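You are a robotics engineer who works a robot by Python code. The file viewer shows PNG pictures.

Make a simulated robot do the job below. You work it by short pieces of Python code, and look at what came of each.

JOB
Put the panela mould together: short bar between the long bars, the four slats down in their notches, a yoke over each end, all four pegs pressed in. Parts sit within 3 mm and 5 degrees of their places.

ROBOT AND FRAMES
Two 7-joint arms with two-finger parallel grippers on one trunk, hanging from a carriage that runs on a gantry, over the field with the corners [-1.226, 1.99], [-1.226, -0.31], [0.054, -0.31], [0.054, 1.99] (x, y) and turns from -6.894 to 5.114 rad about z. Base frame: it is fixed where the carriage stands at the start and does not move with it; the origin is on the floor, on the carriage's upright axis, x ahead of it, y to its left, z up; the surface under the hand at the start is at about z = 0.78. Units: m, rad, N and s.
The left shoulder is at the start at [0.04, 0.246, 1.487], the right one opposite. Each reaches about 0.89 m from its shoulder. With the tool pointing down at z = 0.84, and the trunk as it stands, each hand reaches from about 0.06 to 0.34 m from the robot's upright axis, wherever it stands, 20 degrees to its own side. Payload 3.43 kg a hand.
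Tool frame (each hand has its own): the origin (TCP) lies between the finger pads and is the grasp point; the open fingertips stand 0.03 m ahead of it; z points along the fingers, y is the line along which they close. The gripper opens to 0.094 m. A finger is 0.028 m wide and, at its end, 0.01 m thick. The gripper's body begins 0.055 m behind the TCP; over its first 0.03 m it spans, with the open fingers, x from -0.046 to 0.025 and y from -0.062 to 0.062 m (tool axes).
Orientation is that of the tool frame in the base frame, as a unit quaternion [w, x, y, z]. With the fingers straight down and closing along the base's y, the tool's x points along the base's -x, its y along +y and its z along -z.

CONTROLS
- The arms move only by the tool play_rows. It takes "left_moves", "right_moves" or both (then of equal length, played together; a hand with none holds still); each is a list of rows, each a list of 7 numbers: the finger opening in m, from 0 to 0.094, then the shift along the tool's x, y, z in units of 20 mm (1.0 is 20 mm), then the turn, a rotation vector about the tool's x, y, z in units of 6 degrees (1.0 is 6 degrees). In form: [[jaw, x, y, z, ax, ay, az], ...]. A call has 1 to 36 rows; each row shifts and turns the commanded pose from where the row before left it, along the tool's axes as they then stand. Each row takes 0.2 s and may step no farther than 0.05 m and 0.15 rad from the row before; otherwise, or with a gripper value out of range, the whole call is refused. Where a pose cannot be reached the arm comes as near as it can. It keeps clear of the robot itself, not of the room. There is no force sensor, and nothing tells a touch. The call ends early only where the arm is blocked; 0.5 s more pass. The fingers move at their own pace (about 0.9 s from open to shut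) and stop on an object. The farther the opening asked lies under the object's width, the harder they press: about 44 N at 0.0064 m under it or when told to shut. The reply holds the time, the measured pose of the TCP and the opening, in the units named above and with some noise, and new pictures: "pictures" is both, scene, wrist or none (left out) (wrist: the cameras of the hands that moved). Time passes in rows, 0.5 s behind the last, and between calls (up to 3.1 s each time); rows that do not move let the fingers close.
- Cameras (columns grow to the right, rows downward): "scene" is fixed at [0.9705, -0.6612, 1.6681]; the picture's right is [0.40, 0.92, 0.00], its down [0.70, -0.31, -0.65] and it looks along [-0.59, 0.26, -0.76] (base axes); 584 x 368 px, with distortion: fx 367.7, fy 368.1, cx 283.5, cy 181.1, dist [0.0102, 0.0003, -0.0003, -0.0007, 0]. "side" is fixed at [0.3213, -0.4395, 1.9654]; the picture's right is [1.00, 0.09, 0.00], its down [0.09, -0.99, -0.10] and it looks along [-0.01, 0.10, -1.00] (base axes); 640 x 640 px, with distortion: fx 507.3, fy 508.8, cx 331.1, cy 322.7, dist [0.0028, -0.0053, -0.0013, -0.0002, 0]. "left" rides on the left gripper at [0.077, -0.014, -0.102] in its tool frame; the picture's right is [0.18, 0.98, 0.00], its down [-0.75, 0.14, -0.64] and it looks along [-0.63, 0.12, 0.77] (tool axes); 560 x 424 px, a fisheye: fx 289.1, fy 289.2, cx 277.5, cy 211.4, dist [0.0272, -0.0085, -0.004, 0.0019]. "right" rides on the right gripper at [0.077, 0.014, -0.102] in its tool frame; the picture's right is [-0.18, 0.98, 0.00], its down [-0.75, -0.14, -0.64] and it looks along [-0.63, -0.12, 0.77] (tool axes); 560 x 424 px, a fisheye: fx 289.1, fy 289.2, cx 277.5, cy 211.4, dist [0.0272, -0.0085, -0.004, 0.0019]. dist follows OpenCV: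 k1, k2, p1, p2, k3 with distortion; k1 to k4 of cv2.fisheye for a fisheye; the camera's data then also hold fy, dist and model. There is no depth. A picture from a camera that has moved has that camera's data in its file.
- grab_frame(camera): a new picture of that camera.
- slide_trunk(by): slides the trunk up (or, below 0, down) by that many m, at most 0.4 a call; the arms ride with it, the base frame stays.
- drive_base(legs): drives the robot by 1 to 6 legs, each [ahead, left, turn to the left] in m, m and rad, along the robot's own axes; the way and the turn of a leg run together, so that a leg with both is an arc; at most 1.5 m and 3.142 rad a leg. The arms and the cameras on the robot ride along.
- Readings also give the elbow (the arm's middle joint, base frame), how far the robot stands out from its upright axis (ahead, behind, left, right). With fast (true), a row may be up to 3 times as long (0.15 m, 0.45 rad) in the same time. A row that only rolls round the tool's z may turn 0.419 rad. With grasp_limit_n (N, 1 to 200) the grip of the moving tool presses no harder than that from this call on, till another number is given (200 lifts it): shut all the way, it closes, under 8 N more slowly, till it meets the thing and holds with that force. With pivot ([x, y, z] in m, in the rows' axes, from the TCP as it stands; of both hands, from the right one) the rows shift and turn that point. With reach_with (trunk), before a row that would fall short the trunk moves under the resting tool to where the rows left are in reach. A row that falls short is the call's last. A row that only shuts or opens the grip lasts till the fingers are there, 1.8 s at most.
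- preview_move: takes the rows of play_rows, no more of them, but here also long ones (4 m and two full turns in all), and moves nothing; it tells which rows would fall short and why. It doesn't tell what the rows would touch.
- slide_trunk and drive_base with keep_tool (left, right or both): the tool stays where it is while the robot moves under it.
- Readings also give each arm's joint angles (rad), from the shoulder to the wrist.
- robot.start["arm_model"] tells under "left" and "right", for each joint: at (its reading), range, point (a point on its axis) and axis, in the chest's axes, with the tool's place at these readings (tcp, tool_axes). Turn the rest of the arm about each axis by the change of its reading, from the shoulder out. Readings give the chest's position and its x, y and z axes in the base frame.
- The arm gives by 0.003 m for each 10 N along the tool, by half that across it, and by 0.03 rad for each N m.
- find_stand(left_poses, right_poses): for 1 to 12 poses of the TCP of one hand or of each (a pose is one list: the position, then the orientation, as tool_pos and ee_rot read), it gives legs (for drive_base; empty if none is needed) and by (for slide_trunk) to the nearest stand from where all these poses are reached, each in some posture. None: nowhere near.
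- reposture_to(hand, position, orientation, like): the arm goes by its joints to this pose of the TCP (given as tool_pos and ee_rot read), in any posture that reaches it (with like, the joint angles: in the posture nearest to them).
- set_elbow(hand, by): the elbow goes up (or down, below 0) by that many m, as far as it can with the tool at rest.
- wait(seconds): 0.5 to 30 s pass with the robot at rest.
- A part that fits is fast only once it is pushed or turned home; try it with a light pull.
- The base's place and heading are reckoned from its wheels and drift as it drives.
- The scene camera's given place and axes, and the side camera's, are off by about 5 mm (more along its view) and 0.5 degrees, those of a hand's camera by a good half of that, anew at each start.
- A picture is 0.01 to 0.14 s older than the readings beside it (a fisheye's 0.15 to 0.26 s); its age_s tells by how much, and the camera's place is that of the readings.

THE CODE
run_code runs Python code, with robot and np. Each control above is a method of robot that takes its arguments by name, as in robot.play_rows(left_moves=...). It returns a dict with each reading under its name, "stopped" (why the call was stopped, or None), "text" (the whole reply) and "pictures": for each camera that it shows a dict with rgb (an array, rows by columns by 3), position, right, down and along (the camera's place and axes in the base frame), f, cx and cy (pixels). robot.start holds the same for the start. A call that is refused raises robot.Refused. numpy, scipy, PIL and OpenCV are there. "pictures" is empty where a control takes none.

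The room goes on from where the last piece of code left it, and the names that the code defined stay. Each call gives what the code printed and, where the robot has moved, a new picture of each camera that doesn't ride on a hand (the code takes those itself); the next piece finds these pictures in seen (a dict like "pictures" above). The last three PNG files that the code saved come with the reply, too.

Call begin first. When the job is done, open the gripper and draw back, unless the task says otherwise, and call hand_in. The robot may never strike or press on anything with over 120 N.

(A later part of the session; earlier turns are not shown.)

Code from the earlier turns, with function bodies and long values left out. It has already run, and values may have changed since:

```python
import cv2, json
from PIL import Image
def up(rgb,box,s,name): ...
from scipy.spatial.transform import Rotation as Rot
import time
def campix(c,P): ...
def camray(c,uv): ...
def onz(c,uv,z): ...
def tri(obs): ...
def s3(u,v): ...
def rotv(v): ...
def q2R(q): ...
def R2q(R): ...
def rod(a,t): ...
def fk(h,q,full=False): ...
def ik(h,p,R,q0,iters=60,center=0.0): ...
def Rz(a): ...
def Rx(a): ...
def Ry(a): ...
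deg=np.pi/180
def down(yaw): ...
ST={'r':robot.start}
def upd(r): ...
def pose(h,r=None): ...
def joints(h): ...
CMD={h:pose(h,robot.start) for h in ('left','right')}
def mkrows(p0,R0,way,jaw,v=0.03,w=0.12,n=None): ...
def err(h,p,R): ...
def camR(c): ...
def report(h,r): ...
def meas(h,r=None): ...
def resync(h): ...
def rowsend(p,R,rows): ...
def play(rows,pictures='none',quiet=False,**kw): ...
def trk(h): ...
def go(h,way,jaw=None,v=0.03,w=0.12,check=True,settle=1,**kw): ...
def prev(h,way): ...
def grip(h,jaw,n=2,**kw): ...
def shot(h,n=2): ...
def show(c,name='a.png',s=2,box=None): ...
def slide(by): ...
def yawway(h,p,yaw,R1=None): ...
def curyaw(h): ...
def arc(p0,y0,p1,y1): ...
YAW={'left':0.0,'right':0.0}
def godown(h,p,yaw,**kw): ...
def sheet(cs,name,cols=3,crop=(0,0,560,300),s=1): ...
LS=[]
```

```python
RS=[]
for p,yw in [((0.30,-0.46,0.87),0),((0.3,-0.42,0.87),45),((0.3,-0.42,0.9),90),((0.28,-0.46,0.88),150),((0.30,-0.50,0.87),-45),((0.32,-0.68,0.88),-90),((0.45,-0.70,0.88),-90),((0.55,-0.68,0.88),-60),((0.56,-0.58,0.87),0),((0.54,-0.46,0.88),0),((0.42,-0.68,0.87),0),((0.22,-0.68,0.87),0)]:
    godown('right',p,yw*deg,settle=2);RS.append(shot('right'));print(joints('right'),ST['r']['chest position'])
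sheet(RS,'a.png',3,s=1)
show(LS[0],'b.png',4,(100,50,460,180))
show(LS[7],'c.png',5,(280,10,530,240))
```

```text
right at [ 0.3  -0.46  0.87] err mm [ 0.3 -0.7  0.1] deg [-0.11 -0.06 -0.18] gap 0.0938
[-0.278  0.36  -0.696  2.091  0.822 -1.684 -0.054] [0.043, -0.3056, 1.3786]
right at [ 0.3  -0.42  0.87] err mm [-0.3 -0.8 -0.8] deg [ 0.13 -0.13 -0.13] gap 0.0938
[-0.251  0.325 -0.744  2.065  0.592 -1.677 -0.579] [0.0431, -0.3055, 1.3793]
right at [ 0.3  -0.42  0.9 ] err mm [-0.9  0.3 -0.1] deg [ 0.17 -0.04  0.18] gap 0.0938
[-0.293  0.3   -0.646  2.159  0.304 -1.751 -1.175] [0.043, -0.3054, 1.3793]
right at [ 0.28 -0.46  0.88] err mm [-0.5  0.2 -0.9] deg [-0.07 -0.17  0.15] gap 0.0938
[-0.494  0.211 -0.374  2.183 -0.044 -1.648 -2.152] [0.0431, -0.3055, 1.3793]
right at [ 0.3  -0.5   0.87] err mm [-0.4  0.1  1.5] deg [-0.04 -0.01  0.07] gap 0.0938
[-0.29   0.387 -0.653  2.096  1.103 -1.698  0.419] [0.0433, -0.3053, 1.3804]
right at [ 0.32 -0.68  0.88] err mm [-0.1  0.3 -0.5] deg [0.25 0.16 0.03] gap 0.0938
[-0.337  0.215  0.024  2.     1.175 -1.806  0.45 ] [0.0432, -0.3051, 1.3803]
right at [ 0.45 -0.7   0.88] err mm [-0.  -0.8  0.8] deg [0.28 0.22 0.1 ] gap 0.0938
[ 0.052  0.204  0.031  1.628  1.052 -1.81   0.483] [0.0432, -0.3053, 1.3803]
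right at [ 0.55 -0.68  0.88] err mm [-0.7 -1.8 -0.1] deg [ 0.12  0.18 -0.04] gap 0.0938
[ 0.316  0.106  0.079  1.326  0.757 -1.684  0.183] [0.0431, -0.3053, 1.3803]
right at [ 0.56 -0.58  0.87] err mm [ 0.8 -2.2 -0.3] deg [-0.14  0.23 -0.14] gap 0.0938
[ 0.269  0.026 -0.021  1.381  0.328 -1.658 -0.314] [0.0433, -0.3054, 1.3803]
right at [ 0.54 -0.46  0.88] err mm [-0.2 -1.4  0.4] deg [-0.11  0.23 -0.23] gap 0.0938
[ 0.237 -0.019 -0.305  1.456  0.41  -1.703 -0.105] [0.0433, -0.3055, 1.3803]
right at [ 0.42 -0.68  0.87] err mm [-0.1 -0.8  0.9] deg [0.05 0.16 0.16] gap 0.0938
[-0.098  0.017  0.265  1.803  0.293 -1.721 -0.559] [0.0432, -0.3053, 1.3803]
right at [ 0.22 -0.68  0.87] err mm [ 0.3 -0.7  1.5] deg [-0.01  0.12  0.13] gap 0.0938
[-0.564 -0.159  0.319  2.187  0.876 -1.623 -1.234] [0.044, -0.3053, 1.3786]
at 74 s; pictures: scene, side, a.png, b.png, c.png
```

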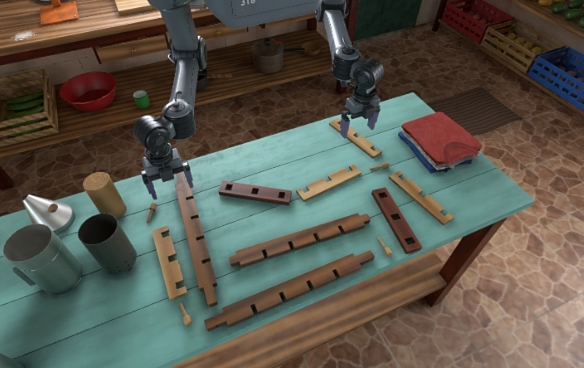

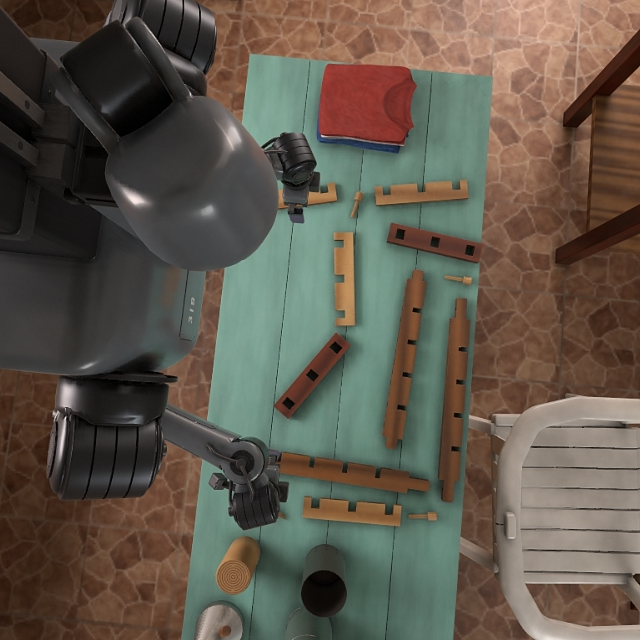

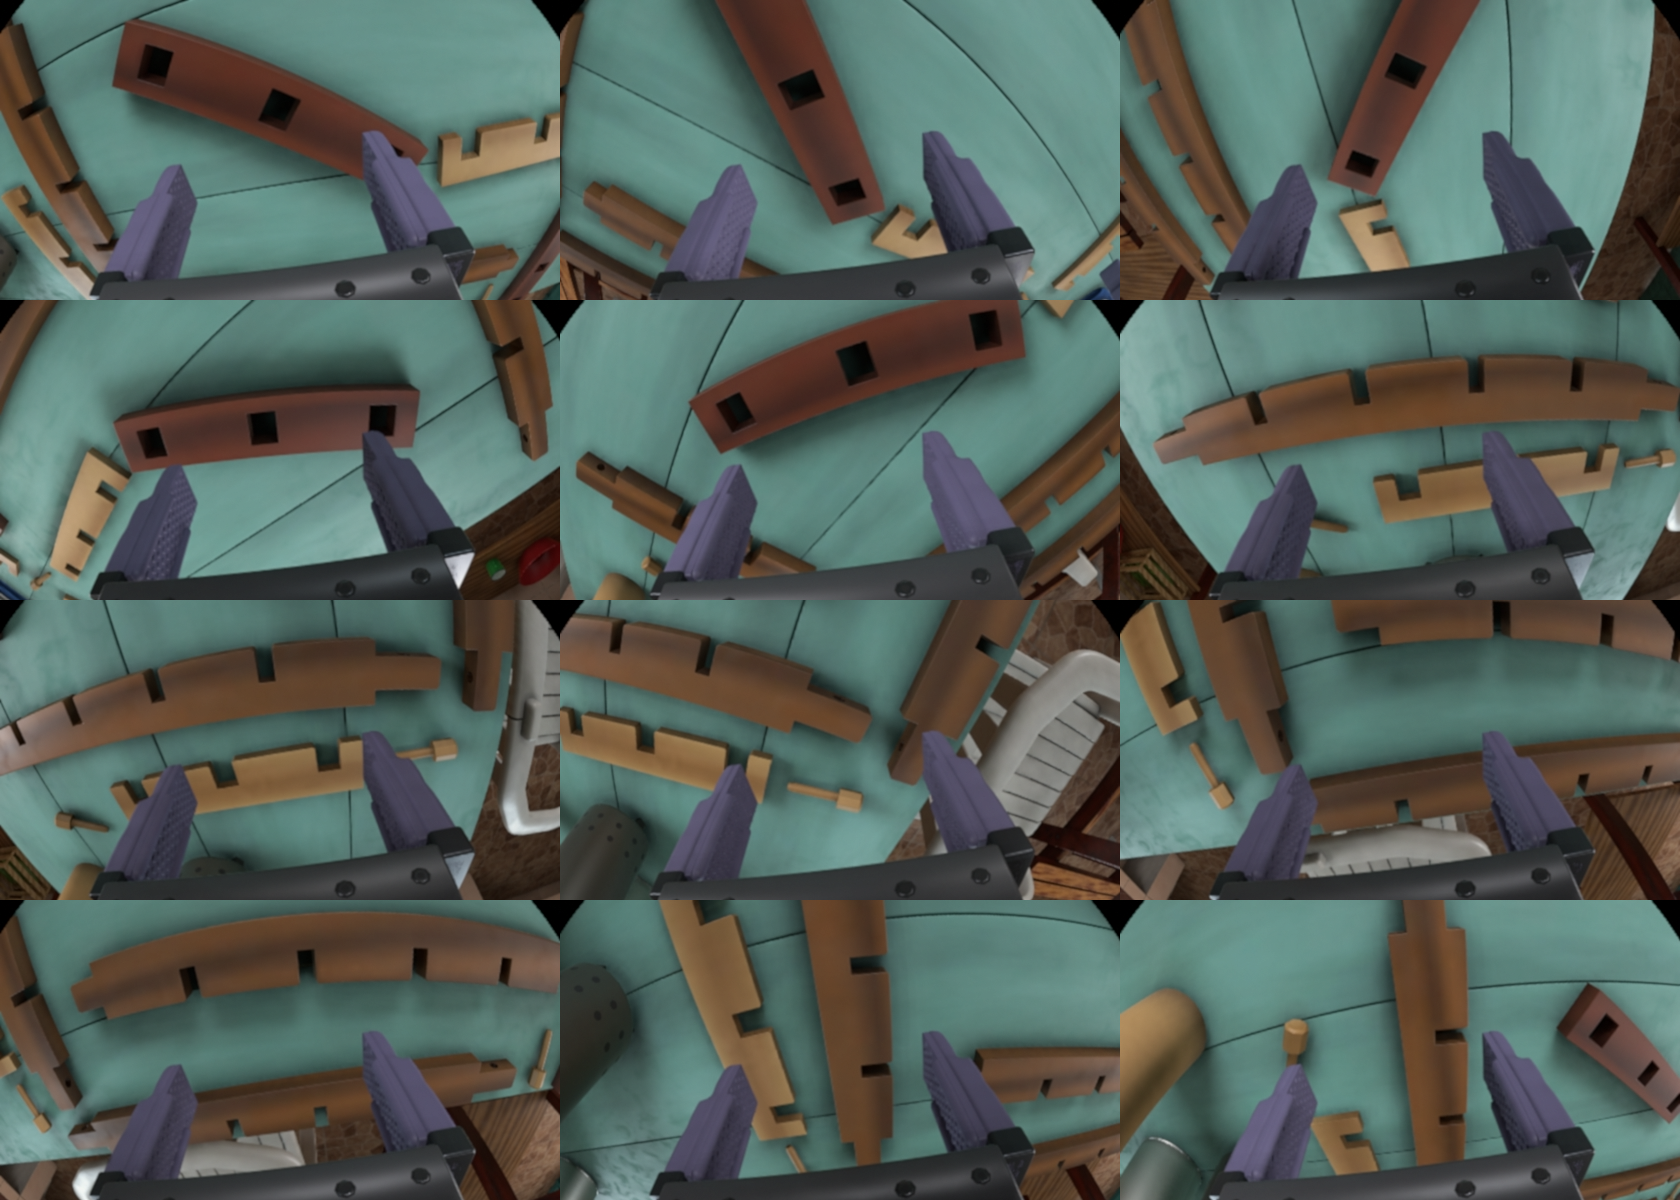

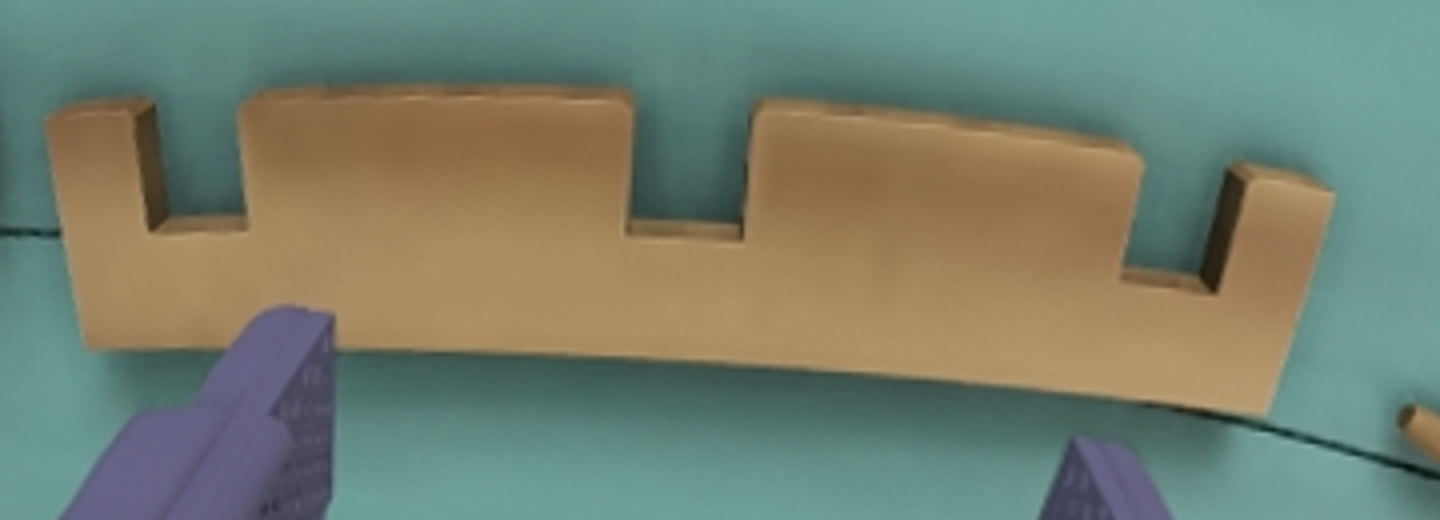

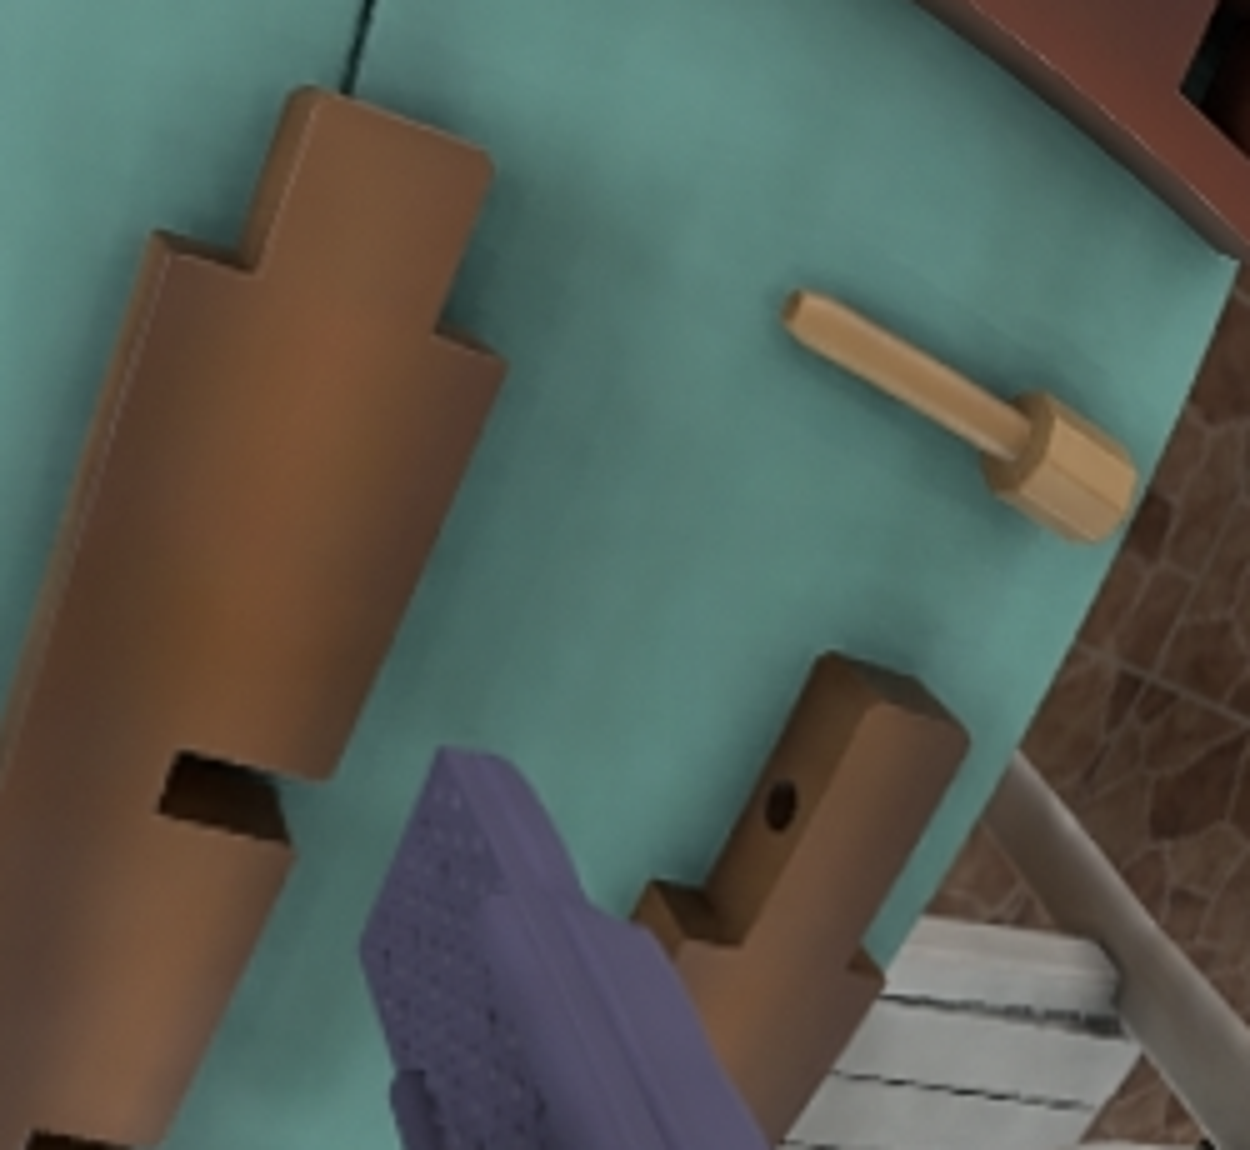

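```python
from scipy.optimize import least_squares
from scipy.ndimage import map_coordinates, gaussian_filter1d
import scipy.sparse as sp
DIM=dict(Lb=.183,H=.046,T=.018,Ht=.025,zt=0.,Ll=.231,Ls=.207,pn=.076,wn=.0115,dn=.023,Lsl=.11,Hs=.045,Ts=.009,ps=.081,ws=.020,ds=.023,Ly=.11,Hy=.046,Ty=.02,py=.081,wy=.020,hy=.026,zy=0.,z0=.78)
def profile(kind,d):
    if kind in('long','short'):
        L=d['Ll'] if kind=='long' else d['Ls'];b=d['Lb'];h=d['H']/2;t1=d['zt']+d['Ht']/2;t0=d['zt']-d['Ht']/2;w=d['wn']/2;zn=h-d['dn']
        P=[(-b,-h),(b,-h),(b,t0),(L,t0),(L,t1),(b,t1),(b,h)]
        cs=[1.5*d['pn'],.5*d['pn'],-.5*d['pn'],-1.5*d['pn']]
        for c in cs:P+=[(c+w,h),(c+w,zn),(c-w,zn),(c-w,h)]
        P+=[(-b,h),(-b,t1),(-L,t1),(-L,t0),(-b,t0)]
        B=[(-b,b,-h,zn),(-L,L,t0,min(t1,zn)),(b-.001,L,t0,t1),(-L,-b+.001,t0,t1)]
        e=[b]+[x for c in cs for x in(c+w,c-w)]+[-b]
        B+=[(e[i+1],e[i],-h,h) for i in range(0,10,2)]
        return [P],B,d['T']/2
    if kind=='slat':
        L=d['Lsl'];h=d['Hs']/2;w=d['ws']/2;zn=-h+d['ds'];cs=[-d['ps'],0,d['ps']]
        P=[(-L,-h)]
        for c in cs:P+=[(c-w,-h),(c-w,zn),(c+w,zn),(c+w,-h)]
        P+=[(L,-h),(L,h),(-L,h)]
        e=[-L]+[x for c in cs for x in(c-w,c+w)]+[L]
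        return [P],[(-L,L,zn,h)]+[(e[i],e[i+1],-h,h) for i in range(0,8,2)],d['Ts']/2
    if kind=='yoke':
        L=d['Ly'];h=d['Hy']/2;w=d['wy']/2;a=d['zy']-d['hy']/2;b=d['zy']+d['hy']/2;cs=[-d['py'],0,d['py']]
        PP=[[(-L,-h),(L,-h),(L,h),(-L,h)]]+[[(c-w,a),(c-w,b),(c+w,b),(c+w,a)] for c in cs]
        e=[-L]+[x for c in cs for x in(c-w,c+w)]+[L]
        return PP,[(-L,L,b,h),(-L,L,-h,a)]+[(e[i],e[i+1],-h,h) for i in range(0,8,2)],d['Ty']/2
_EC={}
def geom(kind,d):
    key=(kind,tuple(d.values()))
    if key in _EC:return _EC[key]
    PP,B,t=profile(kind,d);E=[];N=[]
    for P in PP:
        n=len(P);P=np.array(P);D=np.roll(P,-1,0)-P;D/=np.linalg.norm(D,axis=1)[:,None];Nn=np.stack([D[:,1],0*D[:,0],-D[:,0]],1)
        for i in range(n):
            a=P[i];b=P[(i+1)%n]
            for s in(1,-1):E.append([[a[0],s*t,a[1]],[b[0],s*t,b[1]]]);N.append([Nn[i],[0,s,0]])
            cv=D[i-1][0]*D[i][1]-D[i-1][1]*D[i][0]>0
            E.append([[a[0],-t,a[1]],[a[0],t,a[1]]]);N.append([Nn[i],Nn[i-1]] if cv else [[0,0,0],[0,0,0]])
    if len(_EC)>300:_EC.clear()
    _EC[key]=(np.array(E),np.array(N,float),np.array([[[b[0],-t,b[2]],[b[1],t,b[3]]] for b in B]));return _EC[key]
def thick(kind,d): return d[{'long':'T','short':'T','slat':'Ts','yoke':'Ty'}[kind]]
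def height(kind,d): return d[{'long':'H','short':'H','slat':'Hs','yoke':'Hy'}[kind]]
FLAT=np.array([[1,0,0],[0,0,1],[0,-1,0.]]) # part Z -> world +y at yaw 0
def ppose(o,d=None):
    d=d or DIM
    if o['mode']=='flat': return np.array([o['v'][0],o['v'][1],d['z0']+thick(o['kind'],d)/2]),Rz(o['v'][2])@FLAT
    if o['mode']=='stand': return np.array([o['v'][0],o['v'][1],d['z0']+height(o['kind'],d)/2]),Rz(o['v'][2])
    if o['mode']=='free': return np.array(o['v'][:3]),rotv(o['v'][3:])@o['R0']
def hit(cpos,P,objs,d,eps=0.0002,beyond=False):
    out=np.zeros(len(P),bool)
    for o in objs:
        p,R=ppose(o,d);B=geom(o['kind'],d)[2];c=R.T@(cpos-p);Dv=(P-p)@R-c;Dv[np.abs(Dv)<1e-12]=1e-12
        t0=(B[None,:,0]+eps-c)/Dv[:,None];t1=(B[None,:,1]-eps-c)/Dv[:,None]
        a=np.minimum(t0,t1).max(2);b=np.maximum(t0,t1).min(2)
        out|=((a<b)&(b>0)&((a<1) | beyond)).any(1)
    return out
HE={}
for h,cs in(('left',LS),('right',RS)):
    ps=[c['cmd'][1].T@(c['position']-c['cmd'][0]) for c in cs];Rs=Rot.from_matrix([c['cmd'][1].T@camR(c) for c in cs]).mean().as_matrix()
    HE[h]=(np.mean(ps,0),Rs);print(h,HE[h],np.std(ps,0))
HE0=dict(HE)
def setcam(c,p,R):
    k={a:c[a] for a in('f','fy','cx','cy','dist','model')};k.update(position=p,right=R[:,0],down=R[:,1],along=R[:,2]);return k
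def camof(c,he=None,dv=None):
    p,R=c.get('tool',c.get('cmd')) if 'cmd' in c else (c['position'],camR(c))
    if dv is not None:p=p+dv[:3];R=rotv(dv[3:])@R
    if 'cmd' not in c:return setcam(c,p,R)
    hp,hR=he or HE[c['h']];return setcam(c,p+R@hp,R@hR)
def samples(k,o,objs,d,step=0.003):
    E,N,B=geom(o['kind'],d);p,R=ppose(o,d);ei=[];fr=[]
    for i,e in enumerate(E):
        if not N[i].any():continue
        L=np.linalg.norm(e[1]-e[0]);n=max(1,int((L-0.005)/step)+1)
        f=np.array([.5]) if n==1 else np.linspace(.0028/L,1-.0028/L,n);ei+=[i]*n;fr+=list(f)
    ei=np.array(ei);fr=np.array(fr)
    P=(E[ei,0]+fr[:,None]*(E[ei,1]-E[ei,0]))@R.T+p;V=k['position']-P;dist=np.linalg.norm(V,axis=1);V/=dist[:,None]
    f0=((N[ei,0]@R.T)*V).sum(1);f1=((N[ei,1]@R.T)*V).sum(1)
    uv=campix(k,P);ok=((f0>0)|(f1>0))&(uv[:,0]>4)&(uv[:,1]>4)&(uv[:,0]<2*k['cx'])&(uv[:,1]<2*k['cy'])&((-V)@k['along']>0.2)
    ok[ok]=~hit(k['position'],P[ok],objs,d)
    ei,fr,P,uv,f0,f1,dist=[a[ok] for a in(ei,fr,P,uv,f0,f1,dist)]
    T=(E[ei,1]-E[ei,0])@R.T;T/=np.linalg.norm(T,axis=1)[:,None]
    t=campix(k,P+T*1e-4)-uv;tl=np.linalg.norm(t,axis=1);t/=tl[:,None];n=np.stack([t[:,1],-t[:,0]],1)
    out=campix(k,P+((N[ei,0]+N[ei,1])@R.T)*1e-4)-uv;n*=np.sign((n*out).sum(1)+1e-12)[:,None]
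    return dict(ei=ei,fr=fr,P=P,uv=uv,n=n,sil=(f0>0)!=(f1>0),dist=dist,tl=tl/1e-4)
def overlay(c,objs,name=None,s=2,k=None,box=None,d=None):
    d=d or DIM;k=k or camof(c,dv=c.get('dv'));im=cv2.resize(c['rgb'],None,fx=s,fy=s,interpolation=cv2.INTER_CUBIC)
    for o in objs:
        S=samples(k,o,objs,d,0.002)
        for u,sl in zip(S['uv'],S['sil']):cv2.circle(im,(int(round(((u[0]+.5)*s-.5)*8)),int(round(((u[1]+.5)*s-.5)*8))),8,(255,255,0) if sl else (255,0,255),-1,cv2.LINE_AA,3)
    if box:im=im[box[1]*s:box[3]*s,box[0]*s:box[2]*s]
    if name:Image.fromarray(im).save(name)
    return im
def ob(kind,a,b,flip=0):
    a=np.array(a);b=np.array(b);return dict(kind=kind,mode='flat',v=np.r_[(a+b)/2,np.arctan2(*(b-a)[::-1])+flip*np.pi])
OB=dict(longA=ob('long',(.1016,-.6451),(.5657,-.6738)),longB=ob('long',(.6069,-.2412),(.6087,-.7042)),short=ob('short',(.5023,-.1837),(.4718,-.5989)),y1=ob('yoke',(.2165,-.5419),(.3431,-.3599)),y2=ob('yoke',(.4261,-.1012),(.6455,-.1304)),s1=ob('slat',(.0791,-.0627),(.292,-.0139),1),s2=ob('slat',(.3185,-.1105),(.3441,-.3294)),s3=ob('slat',(.2869,-.747),(.5072,-.7437),1),s4=ob('slat',(.3865,-.0105),(.6041,.0221),1))
sheet([overlay(c,list(OB.values()),s=1) for c in (LS[0],LS[3],LS[8],LS[10],RS[0],RS[5],RS[9],RS[10])],'a.png',2,s=1.3)
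```

```text
left (array([ 0.0769, -0.0142, -0.1014]), array([[ 0.1838, -0.7537, -0.631 ],
       [ 0.983 ,  0.1418,  0.1169],
       [ 0.0013, -0.6418,  0.7669]])) [0.0009 0.001  0.0011]
right (array([ 0.0769,  0.0138, -0.102 ]), array([[-0.1848, -0.7551, -0.629 ],
       [ 0.9828, -0.141 , -0.1194],
       [ 0.0015, -0.6403,  0.7681]])) [0.0008 0.0008 0.001 ]
at 74 s; pictures: a.png
```

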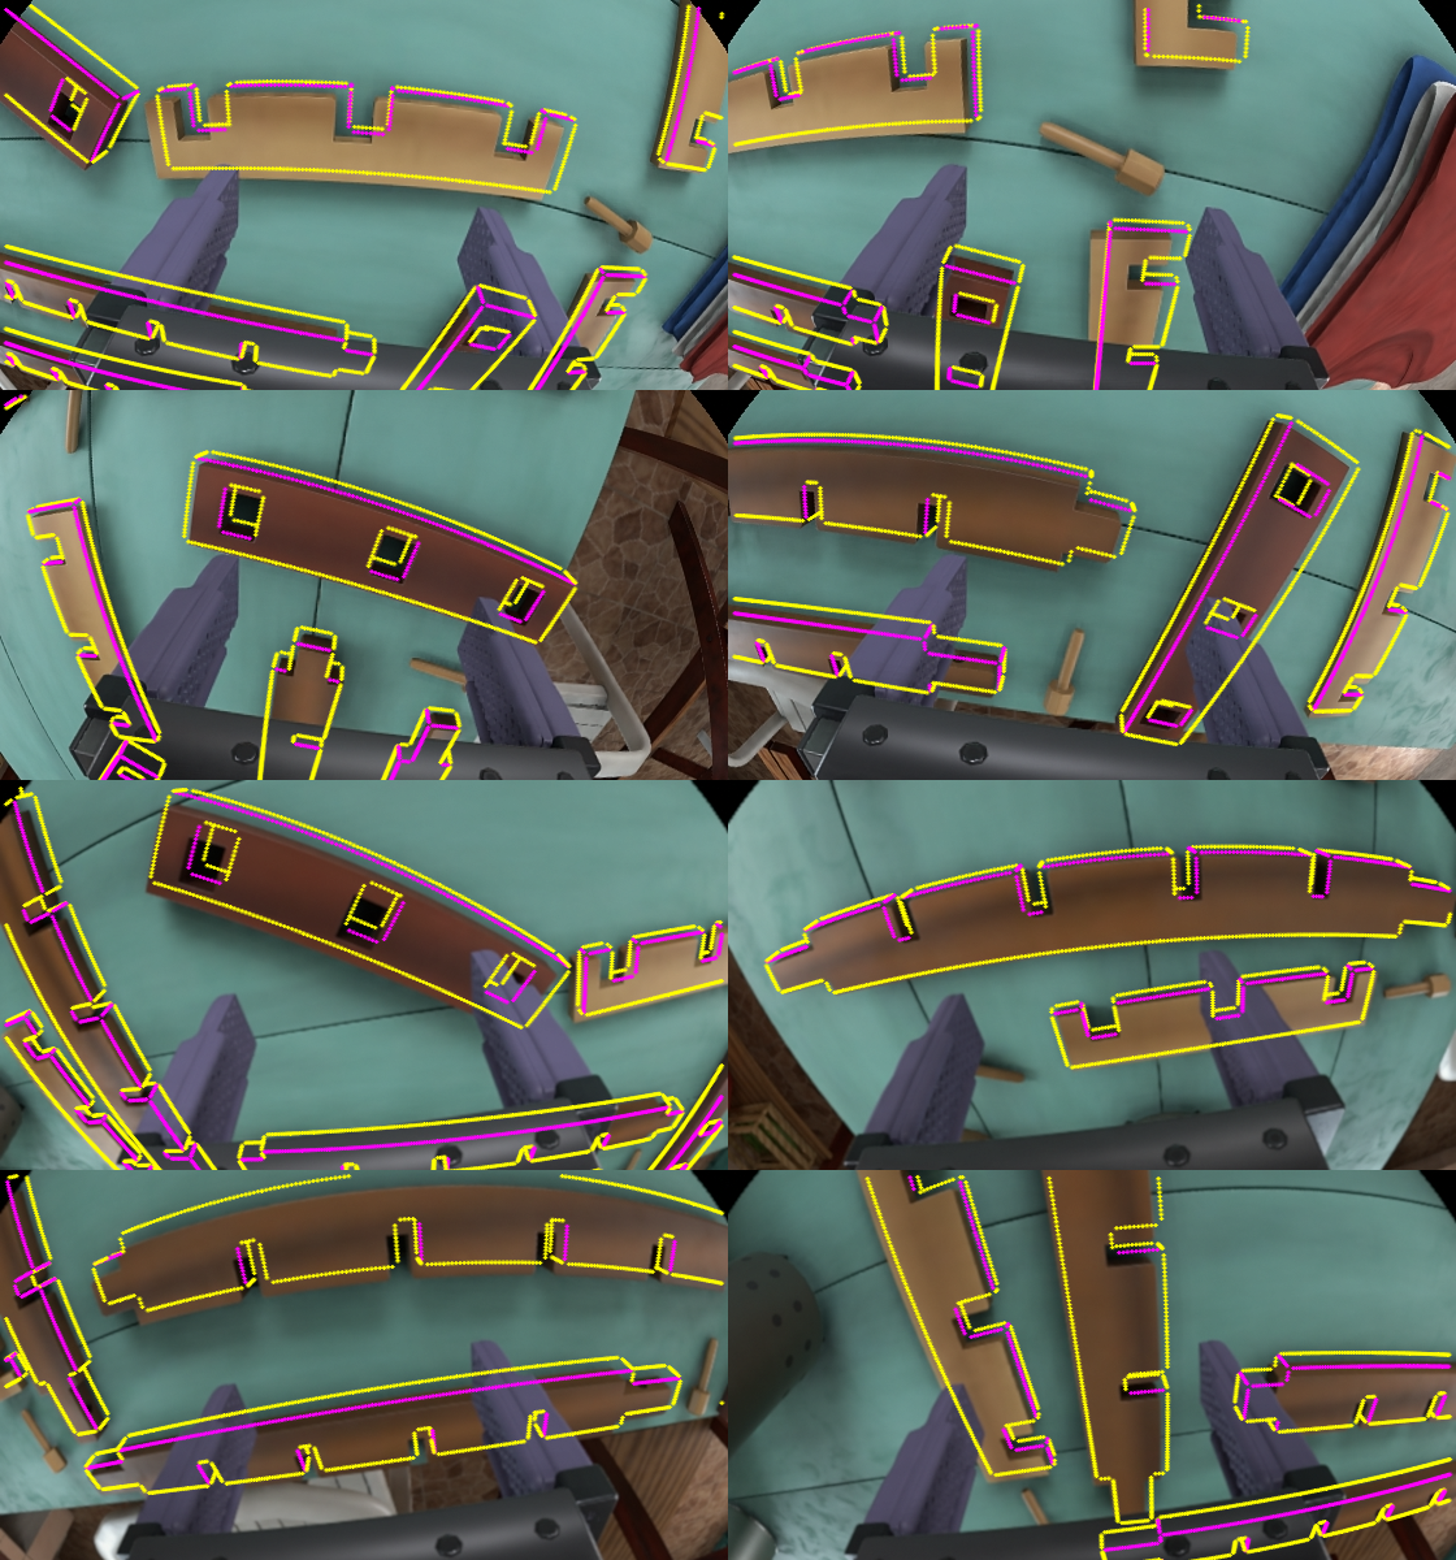

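```python
BODY={'left':np.array([(0,424),(40,330),(52,270),(78,215),(115,222),(116,233),(270,252),(420,268),(425,262),(465,268),(500,380),(500,424)]),'right':np.array([(60,424),(80,330),(88,285),(100,268),(125,268),(130,277),(280,270),(425,243),(425,228),(470,222),(480,260),(475,320),(505,424)])}
def badmask(c):
    if 'bad' in c:return c['bad']
    g=cv2.GaussianBlur(c['img'],(0,0),1.0);m=np.zeros(g.shape[:2],np.uint8)
    if c['h'] in BODY:
        m=((g[...,2]>g[...,1]+7)&(g[...,2]>g[...,0]+4)).astype(np.uint8);m=cv2.morphologyEx(m,cv2.MORPH_OPEN,np.ones((3,3),np.uint8))
        cv2.fillPoly(m,[BODY[c['h']].astype(np.int32)],1)
        yy,xx=np.mgrid[:m.shape[0],:m.shape[1]];m[np.hypot(xx-c['cx'],yy-c['cy'])>305]=1
        m=cv2.dilate(m,np.ones((7,7),np.uint8))
    c['bad']=m>0;return c['bad']
def prof(c,uv,n,ts):
    X=uv[:,None,:]+ts[None,:,None]*n[:,None,:]
    return np.stack([map_coordinates(c['img'][...,j],[X[...,1],X[...,0]],order=1,mode='nearest') for j in range(3)],-1)
def findedges(c,S,rad,inner=False,thr=7):
    if len(S['uv'])==0: return np.zeros(0,bool),np.zeros((0,2))
    st=.25;pad=4;ts=np.arange(-rad-pad,rad+pad+.01,st);uv,n=S['uv'],S['n'];tn=np.stack([-n[:,1],n[:,0]],1)
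    I=(prof(c,uv,n,ts)+prof(c,uv+tn,n,ts)+prof(c,uv-tn,n,ts))/3
    G=gaussian_filter1d(I,0.7/st,axis=1,order=1)/st;Is=gaussian_filter1d(I,0.5/st,axis=1)
    wd=(Is[...,0]-Is[...,1])/(Is[...,0]+Is[...,1]+25)
    k=int(2.5/st);m=int(pad/st);idx=np.arange(m,len(ts)-m)
    wi=wd[:,idx-k];wo=wd[:,idx+k];dc=Is[:,idx+k]-Is[:,idx-k];dn=np.linalg.norm(dc,axis=2)
    g=(G[:,idx]*dc).sum(2)/(dn+1e-6)
    teal=(wi>0.035)&(wo<-0.06)
    sc=np.where(teal&S['sil'][:,None],g,0)
    if inner:
        ww=(wi>0.02)&(wo>0.02)&(g>thr*.5)
        sc=np.maximum(sc,np.where(ww,g*.7,0))
    pk=np.zeros_like(sc,bool);pk[:,1:-1]=(g[:,1:-1]>=g[:,:-2])&(g[:,1:-1]>g[:,2:])
    sc=sc*pk*np.exp(-.5*(ts[idx]/(rad*1.0))**2)
    j=sc.argmax(1);r=np.arange(len(j));ok=sc[r,j]>thr*.35;j=np.clip(j,1,len(idx)-2)
    a,b,cc=g[r,j-1],g[r,j],g[r,j+1];t=ts[idx][j]+st*np.clip(.5*(a-cc)/(a-2*b+cc-1e-9),-1,1)
    F=uv+t[:,None]*n;bad=badmask(c);H,W=bad.shape
    for X in(F,uv):ok&=~bad[np.clip(np.round(X[:,1]).astype(int),0,H-1),np.clip(np.round(X[:,0]).astype(int),0,W-1)]
    ok&=(F[:,0]>3)&(F[:,1]>3)&(F[:,0]<W-4)&(F[:,1]<H-4)
    S['teal']=teal[r,j]
    return ok,F
BIAS={'left':0.,'right':0.,'side':0.,'scene':0.}
def bundle(shots,objs,free,rads=(8,5,3,2),dims=(),he=(),sv=None,inner=False,maxd=0.36,bias=(),verbose=True,step=0.004,fit=None):
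    # free: objects whose pose is fitted; fit: objects whose edges are used
    fit=fit or free
    for rad in rads:
        obs=[]
        for si,c in enumerate(shots):
            k=camof(c,dv=c.get('dv'))
            for o in fit:
                S=samples(k,o,objs,DIM,step);keep=(S['dist']<maxd)&(S['tl']*S['dist']>0.3*k['f']);S={a:b[keep] for a,b in S.items()}
                ok,F=findedges(c,S,rad,inner and rad<=3)
                if ok.sum()>2:obs.append((si,o,S['ei'][ok],S['fr'][ok],F[ok],S['n'][ok],S['teal'][ok]))
        x0=[];sg=[];ix={}
        def add(key,v,s):
            ix[key]=slice(len(x0),len(x0)+len(v));x0.extend(v);sg.extend(s)
        for o in free:add(id(o),list(o['v']),[1e3]*len(o['v']))
        for a in dims:add(a,[DIM[a]],[1e3])
        for h in he:add('he'+h,[0]*6,[1e3]*6)
        for h in bias:add('b'+h,[BIAS[h]],[1e3])
        if sv:
            for si,c in enumerate(shots):add(('s',si),list(c.get('dv',np.zeros(6))),[sv[0]]*3+[sv[1]]*3)
        x0=np.array(x0,float);sg=np.array(sg)
        def unpack(x):
            d=dict(DIM);d.update({a:x[ix[a]][0] for a in dims});H=dict(HE)
            for h in he:v=x[ix['he'+h]];H[h]=(HE[h][0]+v[:3],rotv(v[3:])@HE[h][1])
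            return d,H
        def one(ob_,x,d,H):
            si,o,ei,fr,F,n,tl=ob_;c=shots[si]
            k=camof(c,H.get(c['h']),x[ix[('s',si)]] if sv else c.get('dv'))
            oo=dict(o,v=x[ix[id(o)]]) if id(o) in ix else o
            p,R=ppose(oo,d);E=geom(o['kind'],d)[0];P=(E[ei,0]+fr[:,None]*(E[ei,1]-E[ei,0]))@R.T+p
            b=x[ix['b'+c['h']]][0] if c['h'] in bias else BIAS[c['h']]
            return ((campix(k,P)-F)*n).sum(1)+b*tl
        x=x0.copy()
        for it in range(3):
            A=np.diag(1/sg**2);gv=np.where(sg<1,x/sg**2,0);d,H=unpack(x);allr=[];pert={}
            for ob_ in obs:
                r0=one(ob_,x,d,H);c=shots[ob_[0]];cols=[]
                for key in [id(ob_[1]),'he'+c['h'],'b'+c['h'],('s',ob_[0])]+list(dims):
                    if key in ix:cols+=list(range(ix[key].start,ix[key].stop))
                J=np.zeros((len(r0),len(cols)))
                for a,j in enumerate(cols):
                    if j not in pert:xx=x.copy();xx[j]+=1e-6;pert[j]=(xx,)+unpack(xx)
                    J[:,a]=(one(ob_,*pert[j])-r0)/1e-6
                w=1/(1+(r0/max(.35,rad/5))**2)/(1.0**2)
                A[np.ix_(cols,cols)]+=J.T@(J*w[:,None]);gv[cols]+=J.T@(w*r0);allr.append(r0)
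            x=x-np.linalg.solve(A+1e2*np.eye(len(x))*np.array([0.0 if any(ix['b'+h].start==j for h in bias) else 1 for j in range(len(x))]),gv)
        d,H=unpack(x);DIM.update(d);HE.update(H)
        for o in free:o['v']=x[ix[id(o)]].copy()
        for h in bias:BIAS[h]=x[ix['b'+h]][0]
        if sv:
            for si,c in enumerate(shots):c['dv']=x[ix[('s',si)]].copy()
        allr=np.concatenate(allr) if allr else np.zeros(1)
        if verbose>1 or (verbose and rad==rads[-1]):print('rad',rad,'n',len(allr),'med',round(float(np.median(np.abs(allr))),3),'in.5',round(float((np.abs(allr)<.5).mean()),2))
    C=np.linalg.inv(A+1e-3*np.eye(len(x)))
    for o in free:o['sd']=np.sqrt(np.diag(C)[ix[id(o)]])
    return obs
OBJ=list(OB.values());t=time.time()
_=bundle(LS+RS,OBJ,OBJ,rads=(16,12,8),dims=('z0',),he=('left','right'),verbose=2,step=0.008);print(time.time()-t)
_=bundle(LS+RS,OBJ,OBJ,rads=(6,4),dims=tuple(DIM),he=('left','right'),verbose=2,step=0.008);print(time.time()-t)
print({k:round(v*1000,2) for k,v in DIM.items()})
for h in HE:print(h,HE[h][0],Rot.from_matrix(HE[h][1]@HE0[h][1].T).as_rotvec()/deg)
sheet([overlay(c,list(OB.values()),s=1) for c in (LS[0],LS[3],LS[8],LS[10],RS[0],RS[5],RS[9],RS[10])],'a.png',2,s=1.3)
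```

```text
rad 16 n 3359 med 0.906 in.5 0.3
rad 12 n 3618 med 0.847 in.5 0.31
rad 8 n 3621 med 0.79 in.5 0.33
12.10884952545166
rad 6 n 3615 med 0.544 in.5 0.47
rad 4 n 3630 med 0.525 in.5 0.48
21.58359169960022
{'Lb': np.float64(182.88), 'H': np.float64(44.55), 'T': np.float64(17.72), 'Ht': np.float64(22.75), 'zt': np.float64(-0.25), 'Ll': np.float64(230.61), 'Ls': np.float64(206.59), 'pn': np.float64(75.1), 'wn': np.float64(11.6), 'dn': np.float64(22.53), 'Lsl': np.float64(110.18), 'Hs': np.float64(44.75), 'Ts': np.float64(9.6), 'ps': np.float64(83.16), 'ws': np.float64(19.23), 'ds': np.float64(22.6), 'Ly': np.float64(109.5), 'Hy': np.float64(43.97), 'Ty': np.float64(18.81), 'py': np.float64(82.86), 'wy': np.float64(19.78), 'hy': np.float64(23.45), 'zy': np.float64(-0.24), 'z0': np.float64(780.14)}
left [ 0.0765 -0.0121 -0.1009] [ 0.0524  0.1627 -0.1908]
right [ 0.0774  0.0155 -0.1023] [-0.472  -0.0125 -0.0417]
at 74 s; pictures: a.png
```

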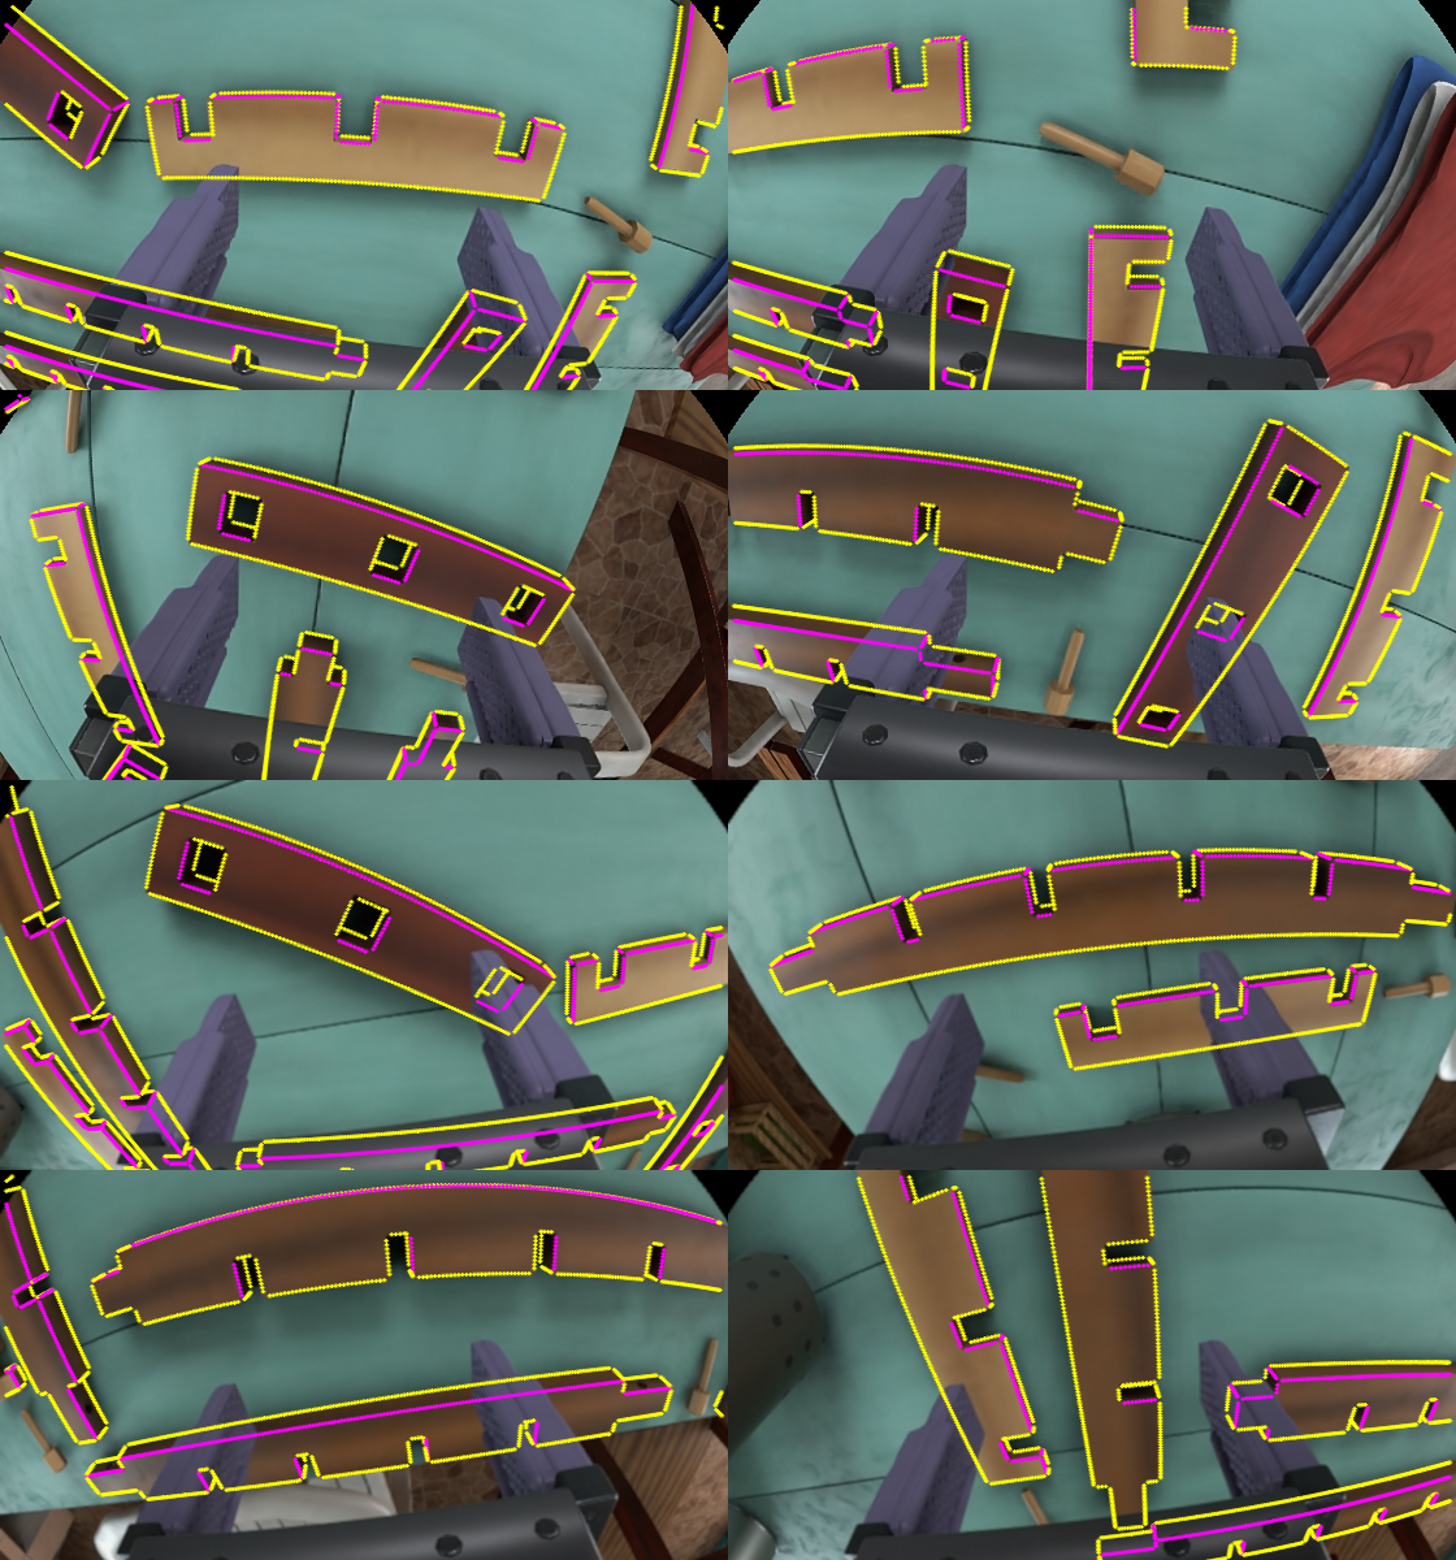

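```python
t=time.time()
obs=bundle(LS+RS,OBJ,OBJ,rads=(4,3,2),dims=tuple(DIM),he=('left','right'),sv=(0.0005,0.002),bias=('left','right'),inner=True,verbose=2,step=0.005);print(time.time()-t)
print({k:round(float(v)*1000,2) for k,v in DIM.items()},BIAS)
for h in HE:print(h,HE[h][0],Rot.from_matrix(HE[h][1]@HE0[h][1].T).as_rotvec()/deg)
for c in LS+RS:
    print(c['h'],c['cmd'][0],np.round(c['dv'][:3]*1000,1),np.round(c['dv'][3:]/deg,2),'| meas',np.round((c['meas'][0]-c['cmd'][0])*1000,1),np.round(Rot.from_matrix(c['meas'][1]@c['cmd'][1].T).as_rotvec()/deg,2))
for k,o in OB.items():print(k,o['v'][:2],o['v'][2]/deg,o['sd'])
```

```text
rad 4 n 5583 med 0.138 in.5 0.91
rad 3 n 8237 med 0.161 in.5 0.88
rad 2 n 8223 med 0.163 in.5 0.89
18.75942301750183
{'Lb': 182.54, 'H': 45.09, 'T': 17.39, 'Ht': 23.31, 'zt': -0.04, 'Ll': 230.26, 'Ls': 206.43, 'pn': 74.97, 'wn': 10.51, 'dn': 22.5, 'Lsl': 110.08, 'Hs': 45.09, 'Ts': 9.76, 'ps': 82.98, 'ws': 18.59, 'ds': 22.59, 'Ly': 109.67, 'Hy': 44.93, 'Ty': 17.59, 'py': 82.97, 'wy': 18.95, 'hy': 23.44, 'zy': 0.09, 'z0': 437.9} {'left': np.float64(-0.2832212179624207), 'right': np.float64(-0.24705830872408766), 'side': 0.0, 'scene': 0.0}
left [ 0.0758 -0.0116  0.2415] [ 0.163   0.2752 -0.0442]
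right [0.0784 0.0167 0.2411] [-0.2379 -0.3156 -0.0039]
left [ 0.35 -0.22  0.87] [-0.1  0.4 -0.6] [ 0.14  0.04 -0.17] | meas [-0.4  1.2 -1.2] [ 0.02 -0.09 -0.14]
left [ 0.33 -0.2   0.86] [-0.3  0.7 -0.3] [ 0.02 -0.01  0.23] | meas [-0.4  0.6 -1.3] [-0.14  0.02  0.12]
left [ 0.33 -0.16  0.87] [ 0.6 -0.  -0.6] [ 0.    0.13 -0.27] | meas [-0.7 -0.3  0.2] [ 0.02 -0.06 -0.12]
left [ 0.36 -0.05  0.86] [ 0.2 -0.4 -0.9] [-0.06  0.12  0.13] | meas [-0.8 -0.9 -1.7] [-0.08  0.33 -0.06]
left [ 0.36 -0.12  0.92] [ 0.3 -0.5  0.2] [-0.07 -0.13 -0.08] | meas [ 0.1 -1.5  0.1] [0.14 0.05 0.08]
left [ 0.33 -0.25  0.87] [-0.6  0.   0.8] [ 0.06 -0.01  0.07] | meas [-1.8 -0.3 -0.4] [ 0.03 -0.11  0.01]
left [ 0.3  -0.2   0.88] [ 0.3 -0.4 -0.3] [ 0.04 -0.03  0.23] | meas [-0.1  0.6 -1.7] [ 0.07  0.02 -0.03]
left [ 0.47 -0.26  0.87] [ 0.  -0.2  0.3] [-0.08  0.06 -0.18] | meas [-1.8 -0.6 -0.1] [-0.13  0.23 -0.29]
left [ 0.52 -0.12  0.88] [0.2 0.2 0.3] [ 0.05 -0.03 -0.03] | meas [-0.1 -0.6 -0.3] [-0.06  0.08 -0.03]
left [ 0.53 -0.12  0.86] [-0.2  0.2  0.4] [-0.07 -0.03  0.1 ] | meas [-0.9 -0.9 -0.4] [-0.26  0.01  0.05]
left [ 0.52 -0.2   0.87] [-0.3 -0.4 -0.4] [-0.04 -0.04 -0.04] | meas [-0.   0.6 -1.2] [-0.19 -0.02 -0.04]
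left [ 0.22 -0.06  0.87] [-0.3  0.1  1.1] [-0.1  0.   0. ] | meas [ 0.4 -0.3  0.9] [-0.29 -0.07 -0.13]
right [ 0.3  -0.46  0.87] [ 0.3  0.3 -0. ] [-0.03 -0.08 -0.13] | meas [ 0.3 -0.7  0.1] [-0.11 -0.06 -0.18]
right [ 0.3  -0.42  0.87] [-0.2 -0.2 -0.2] [ 0.06  0.09 -0.08] | meas [-0.3 -0.8 -0.8] [ 0.13 -0.13 -0.13]
right [ 0.3  -0.42  0.9 ] [-0.1 -0.  -0.2] [0.03 0.11 0.13] | meas [-0.9  0.3 -0.1] [ 0.17 -0.04  0.18]
right [ 0.28 -0.46  0.88] [ 0.   0.4 -0.3] [0.07 0.01 0.07] | meas [-0.5  0.2 -0.9] [-0.07 -0.17  0.15]
right [ 0.3  -0.5   0.87] [-0.5  0.1  0.9] [ 0.05 -0.08  0.14] | meas [-0.4  0.1  1.5] [-0.04 -0.01  0.07]
right [ 0.32 -0.68  0.88] [ 0.2 -0.1 -0.6] [ 0.1   0.04 -0.14] | meas [-0.1  0.3 -0.5] [0.25 0.16 0.03]
right [ 0.45 -0.7   0.88] [ 0.5 -0.   0.5] [ 0.03 -0.03  0.07] | meas [-0.  -0.8  0.8] [0.28 0.22 0.1 ]
right [ 0.55 -0.68  0.88] [-0.1 -0.1 -0.6] [-0.01  0.06  0.01] | meas [-0.7 -1.8 -0.1] [ 0.12  0.18 -0.04]
right [ 0.56 -0.58  0.87] [ 0.1 -0.2 -0.8] [-0.14  0.03 -0.05] | meas [ 0.8 -2.2 -0.3] [-0.14  0.23 -0.14]
right [ 0.54 -0.46  0.88] [-0.2  0.2 -0.4] [-0.05  0.12 -0.16] | meas [-0.2 -1.4  0.4] [-0.11  0.23 -0.23]
right [ 0.42 -0.68  0.87] [ 0.1 -0.3  0.8] [-0.01 -0.03  0.04] | meas [-0.1 -0.8  0.9] [0.05 0.16 0.16]
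right [ 0.22 -0.68  0.87] [0.1 0.1 1. ] [ 0.04 -0.1   0.08] | meas [ 0.3 -0.7  1.5] [-0.01  0.12  0.13]
longA [ 0.3405 -0.6601] -3.4747433273960544 [0.0003 0.0003 0.0009]
longB [ 0.6133 -0.4738] -89.99184046163812 [0.0003 0.0003 0.001 ]
short [ 0.4924 -0.3936] -94.15392182155648 [0.0002 0.0002 0.0009]
y1 [ 0.2851 -0.4535] 55.08339154921716 [0.0002 0.0002 0.001 ]
y2 [ 0.5398 -0.119 ] -7.747428995424055 [0.0003 0.0003 0.0012]
s1 [ 0.1907 -0.043 ] 193.4762760631642 [0.0004 0.0004 0.0016]
s2 [ 0.3371 -0.2233] -83.44180863958042 [0.0002 0.0002 0.0011]
s3 [ 0.4034 -0.7465] 180.44234327694 [0.0004 0.0004 0.0013]
s4 [0.5006 0.0004] 190.05819065830323 [0.0004 0.0004 0.0017]
at 74 s; pictures: none, as the robot has not moved
```

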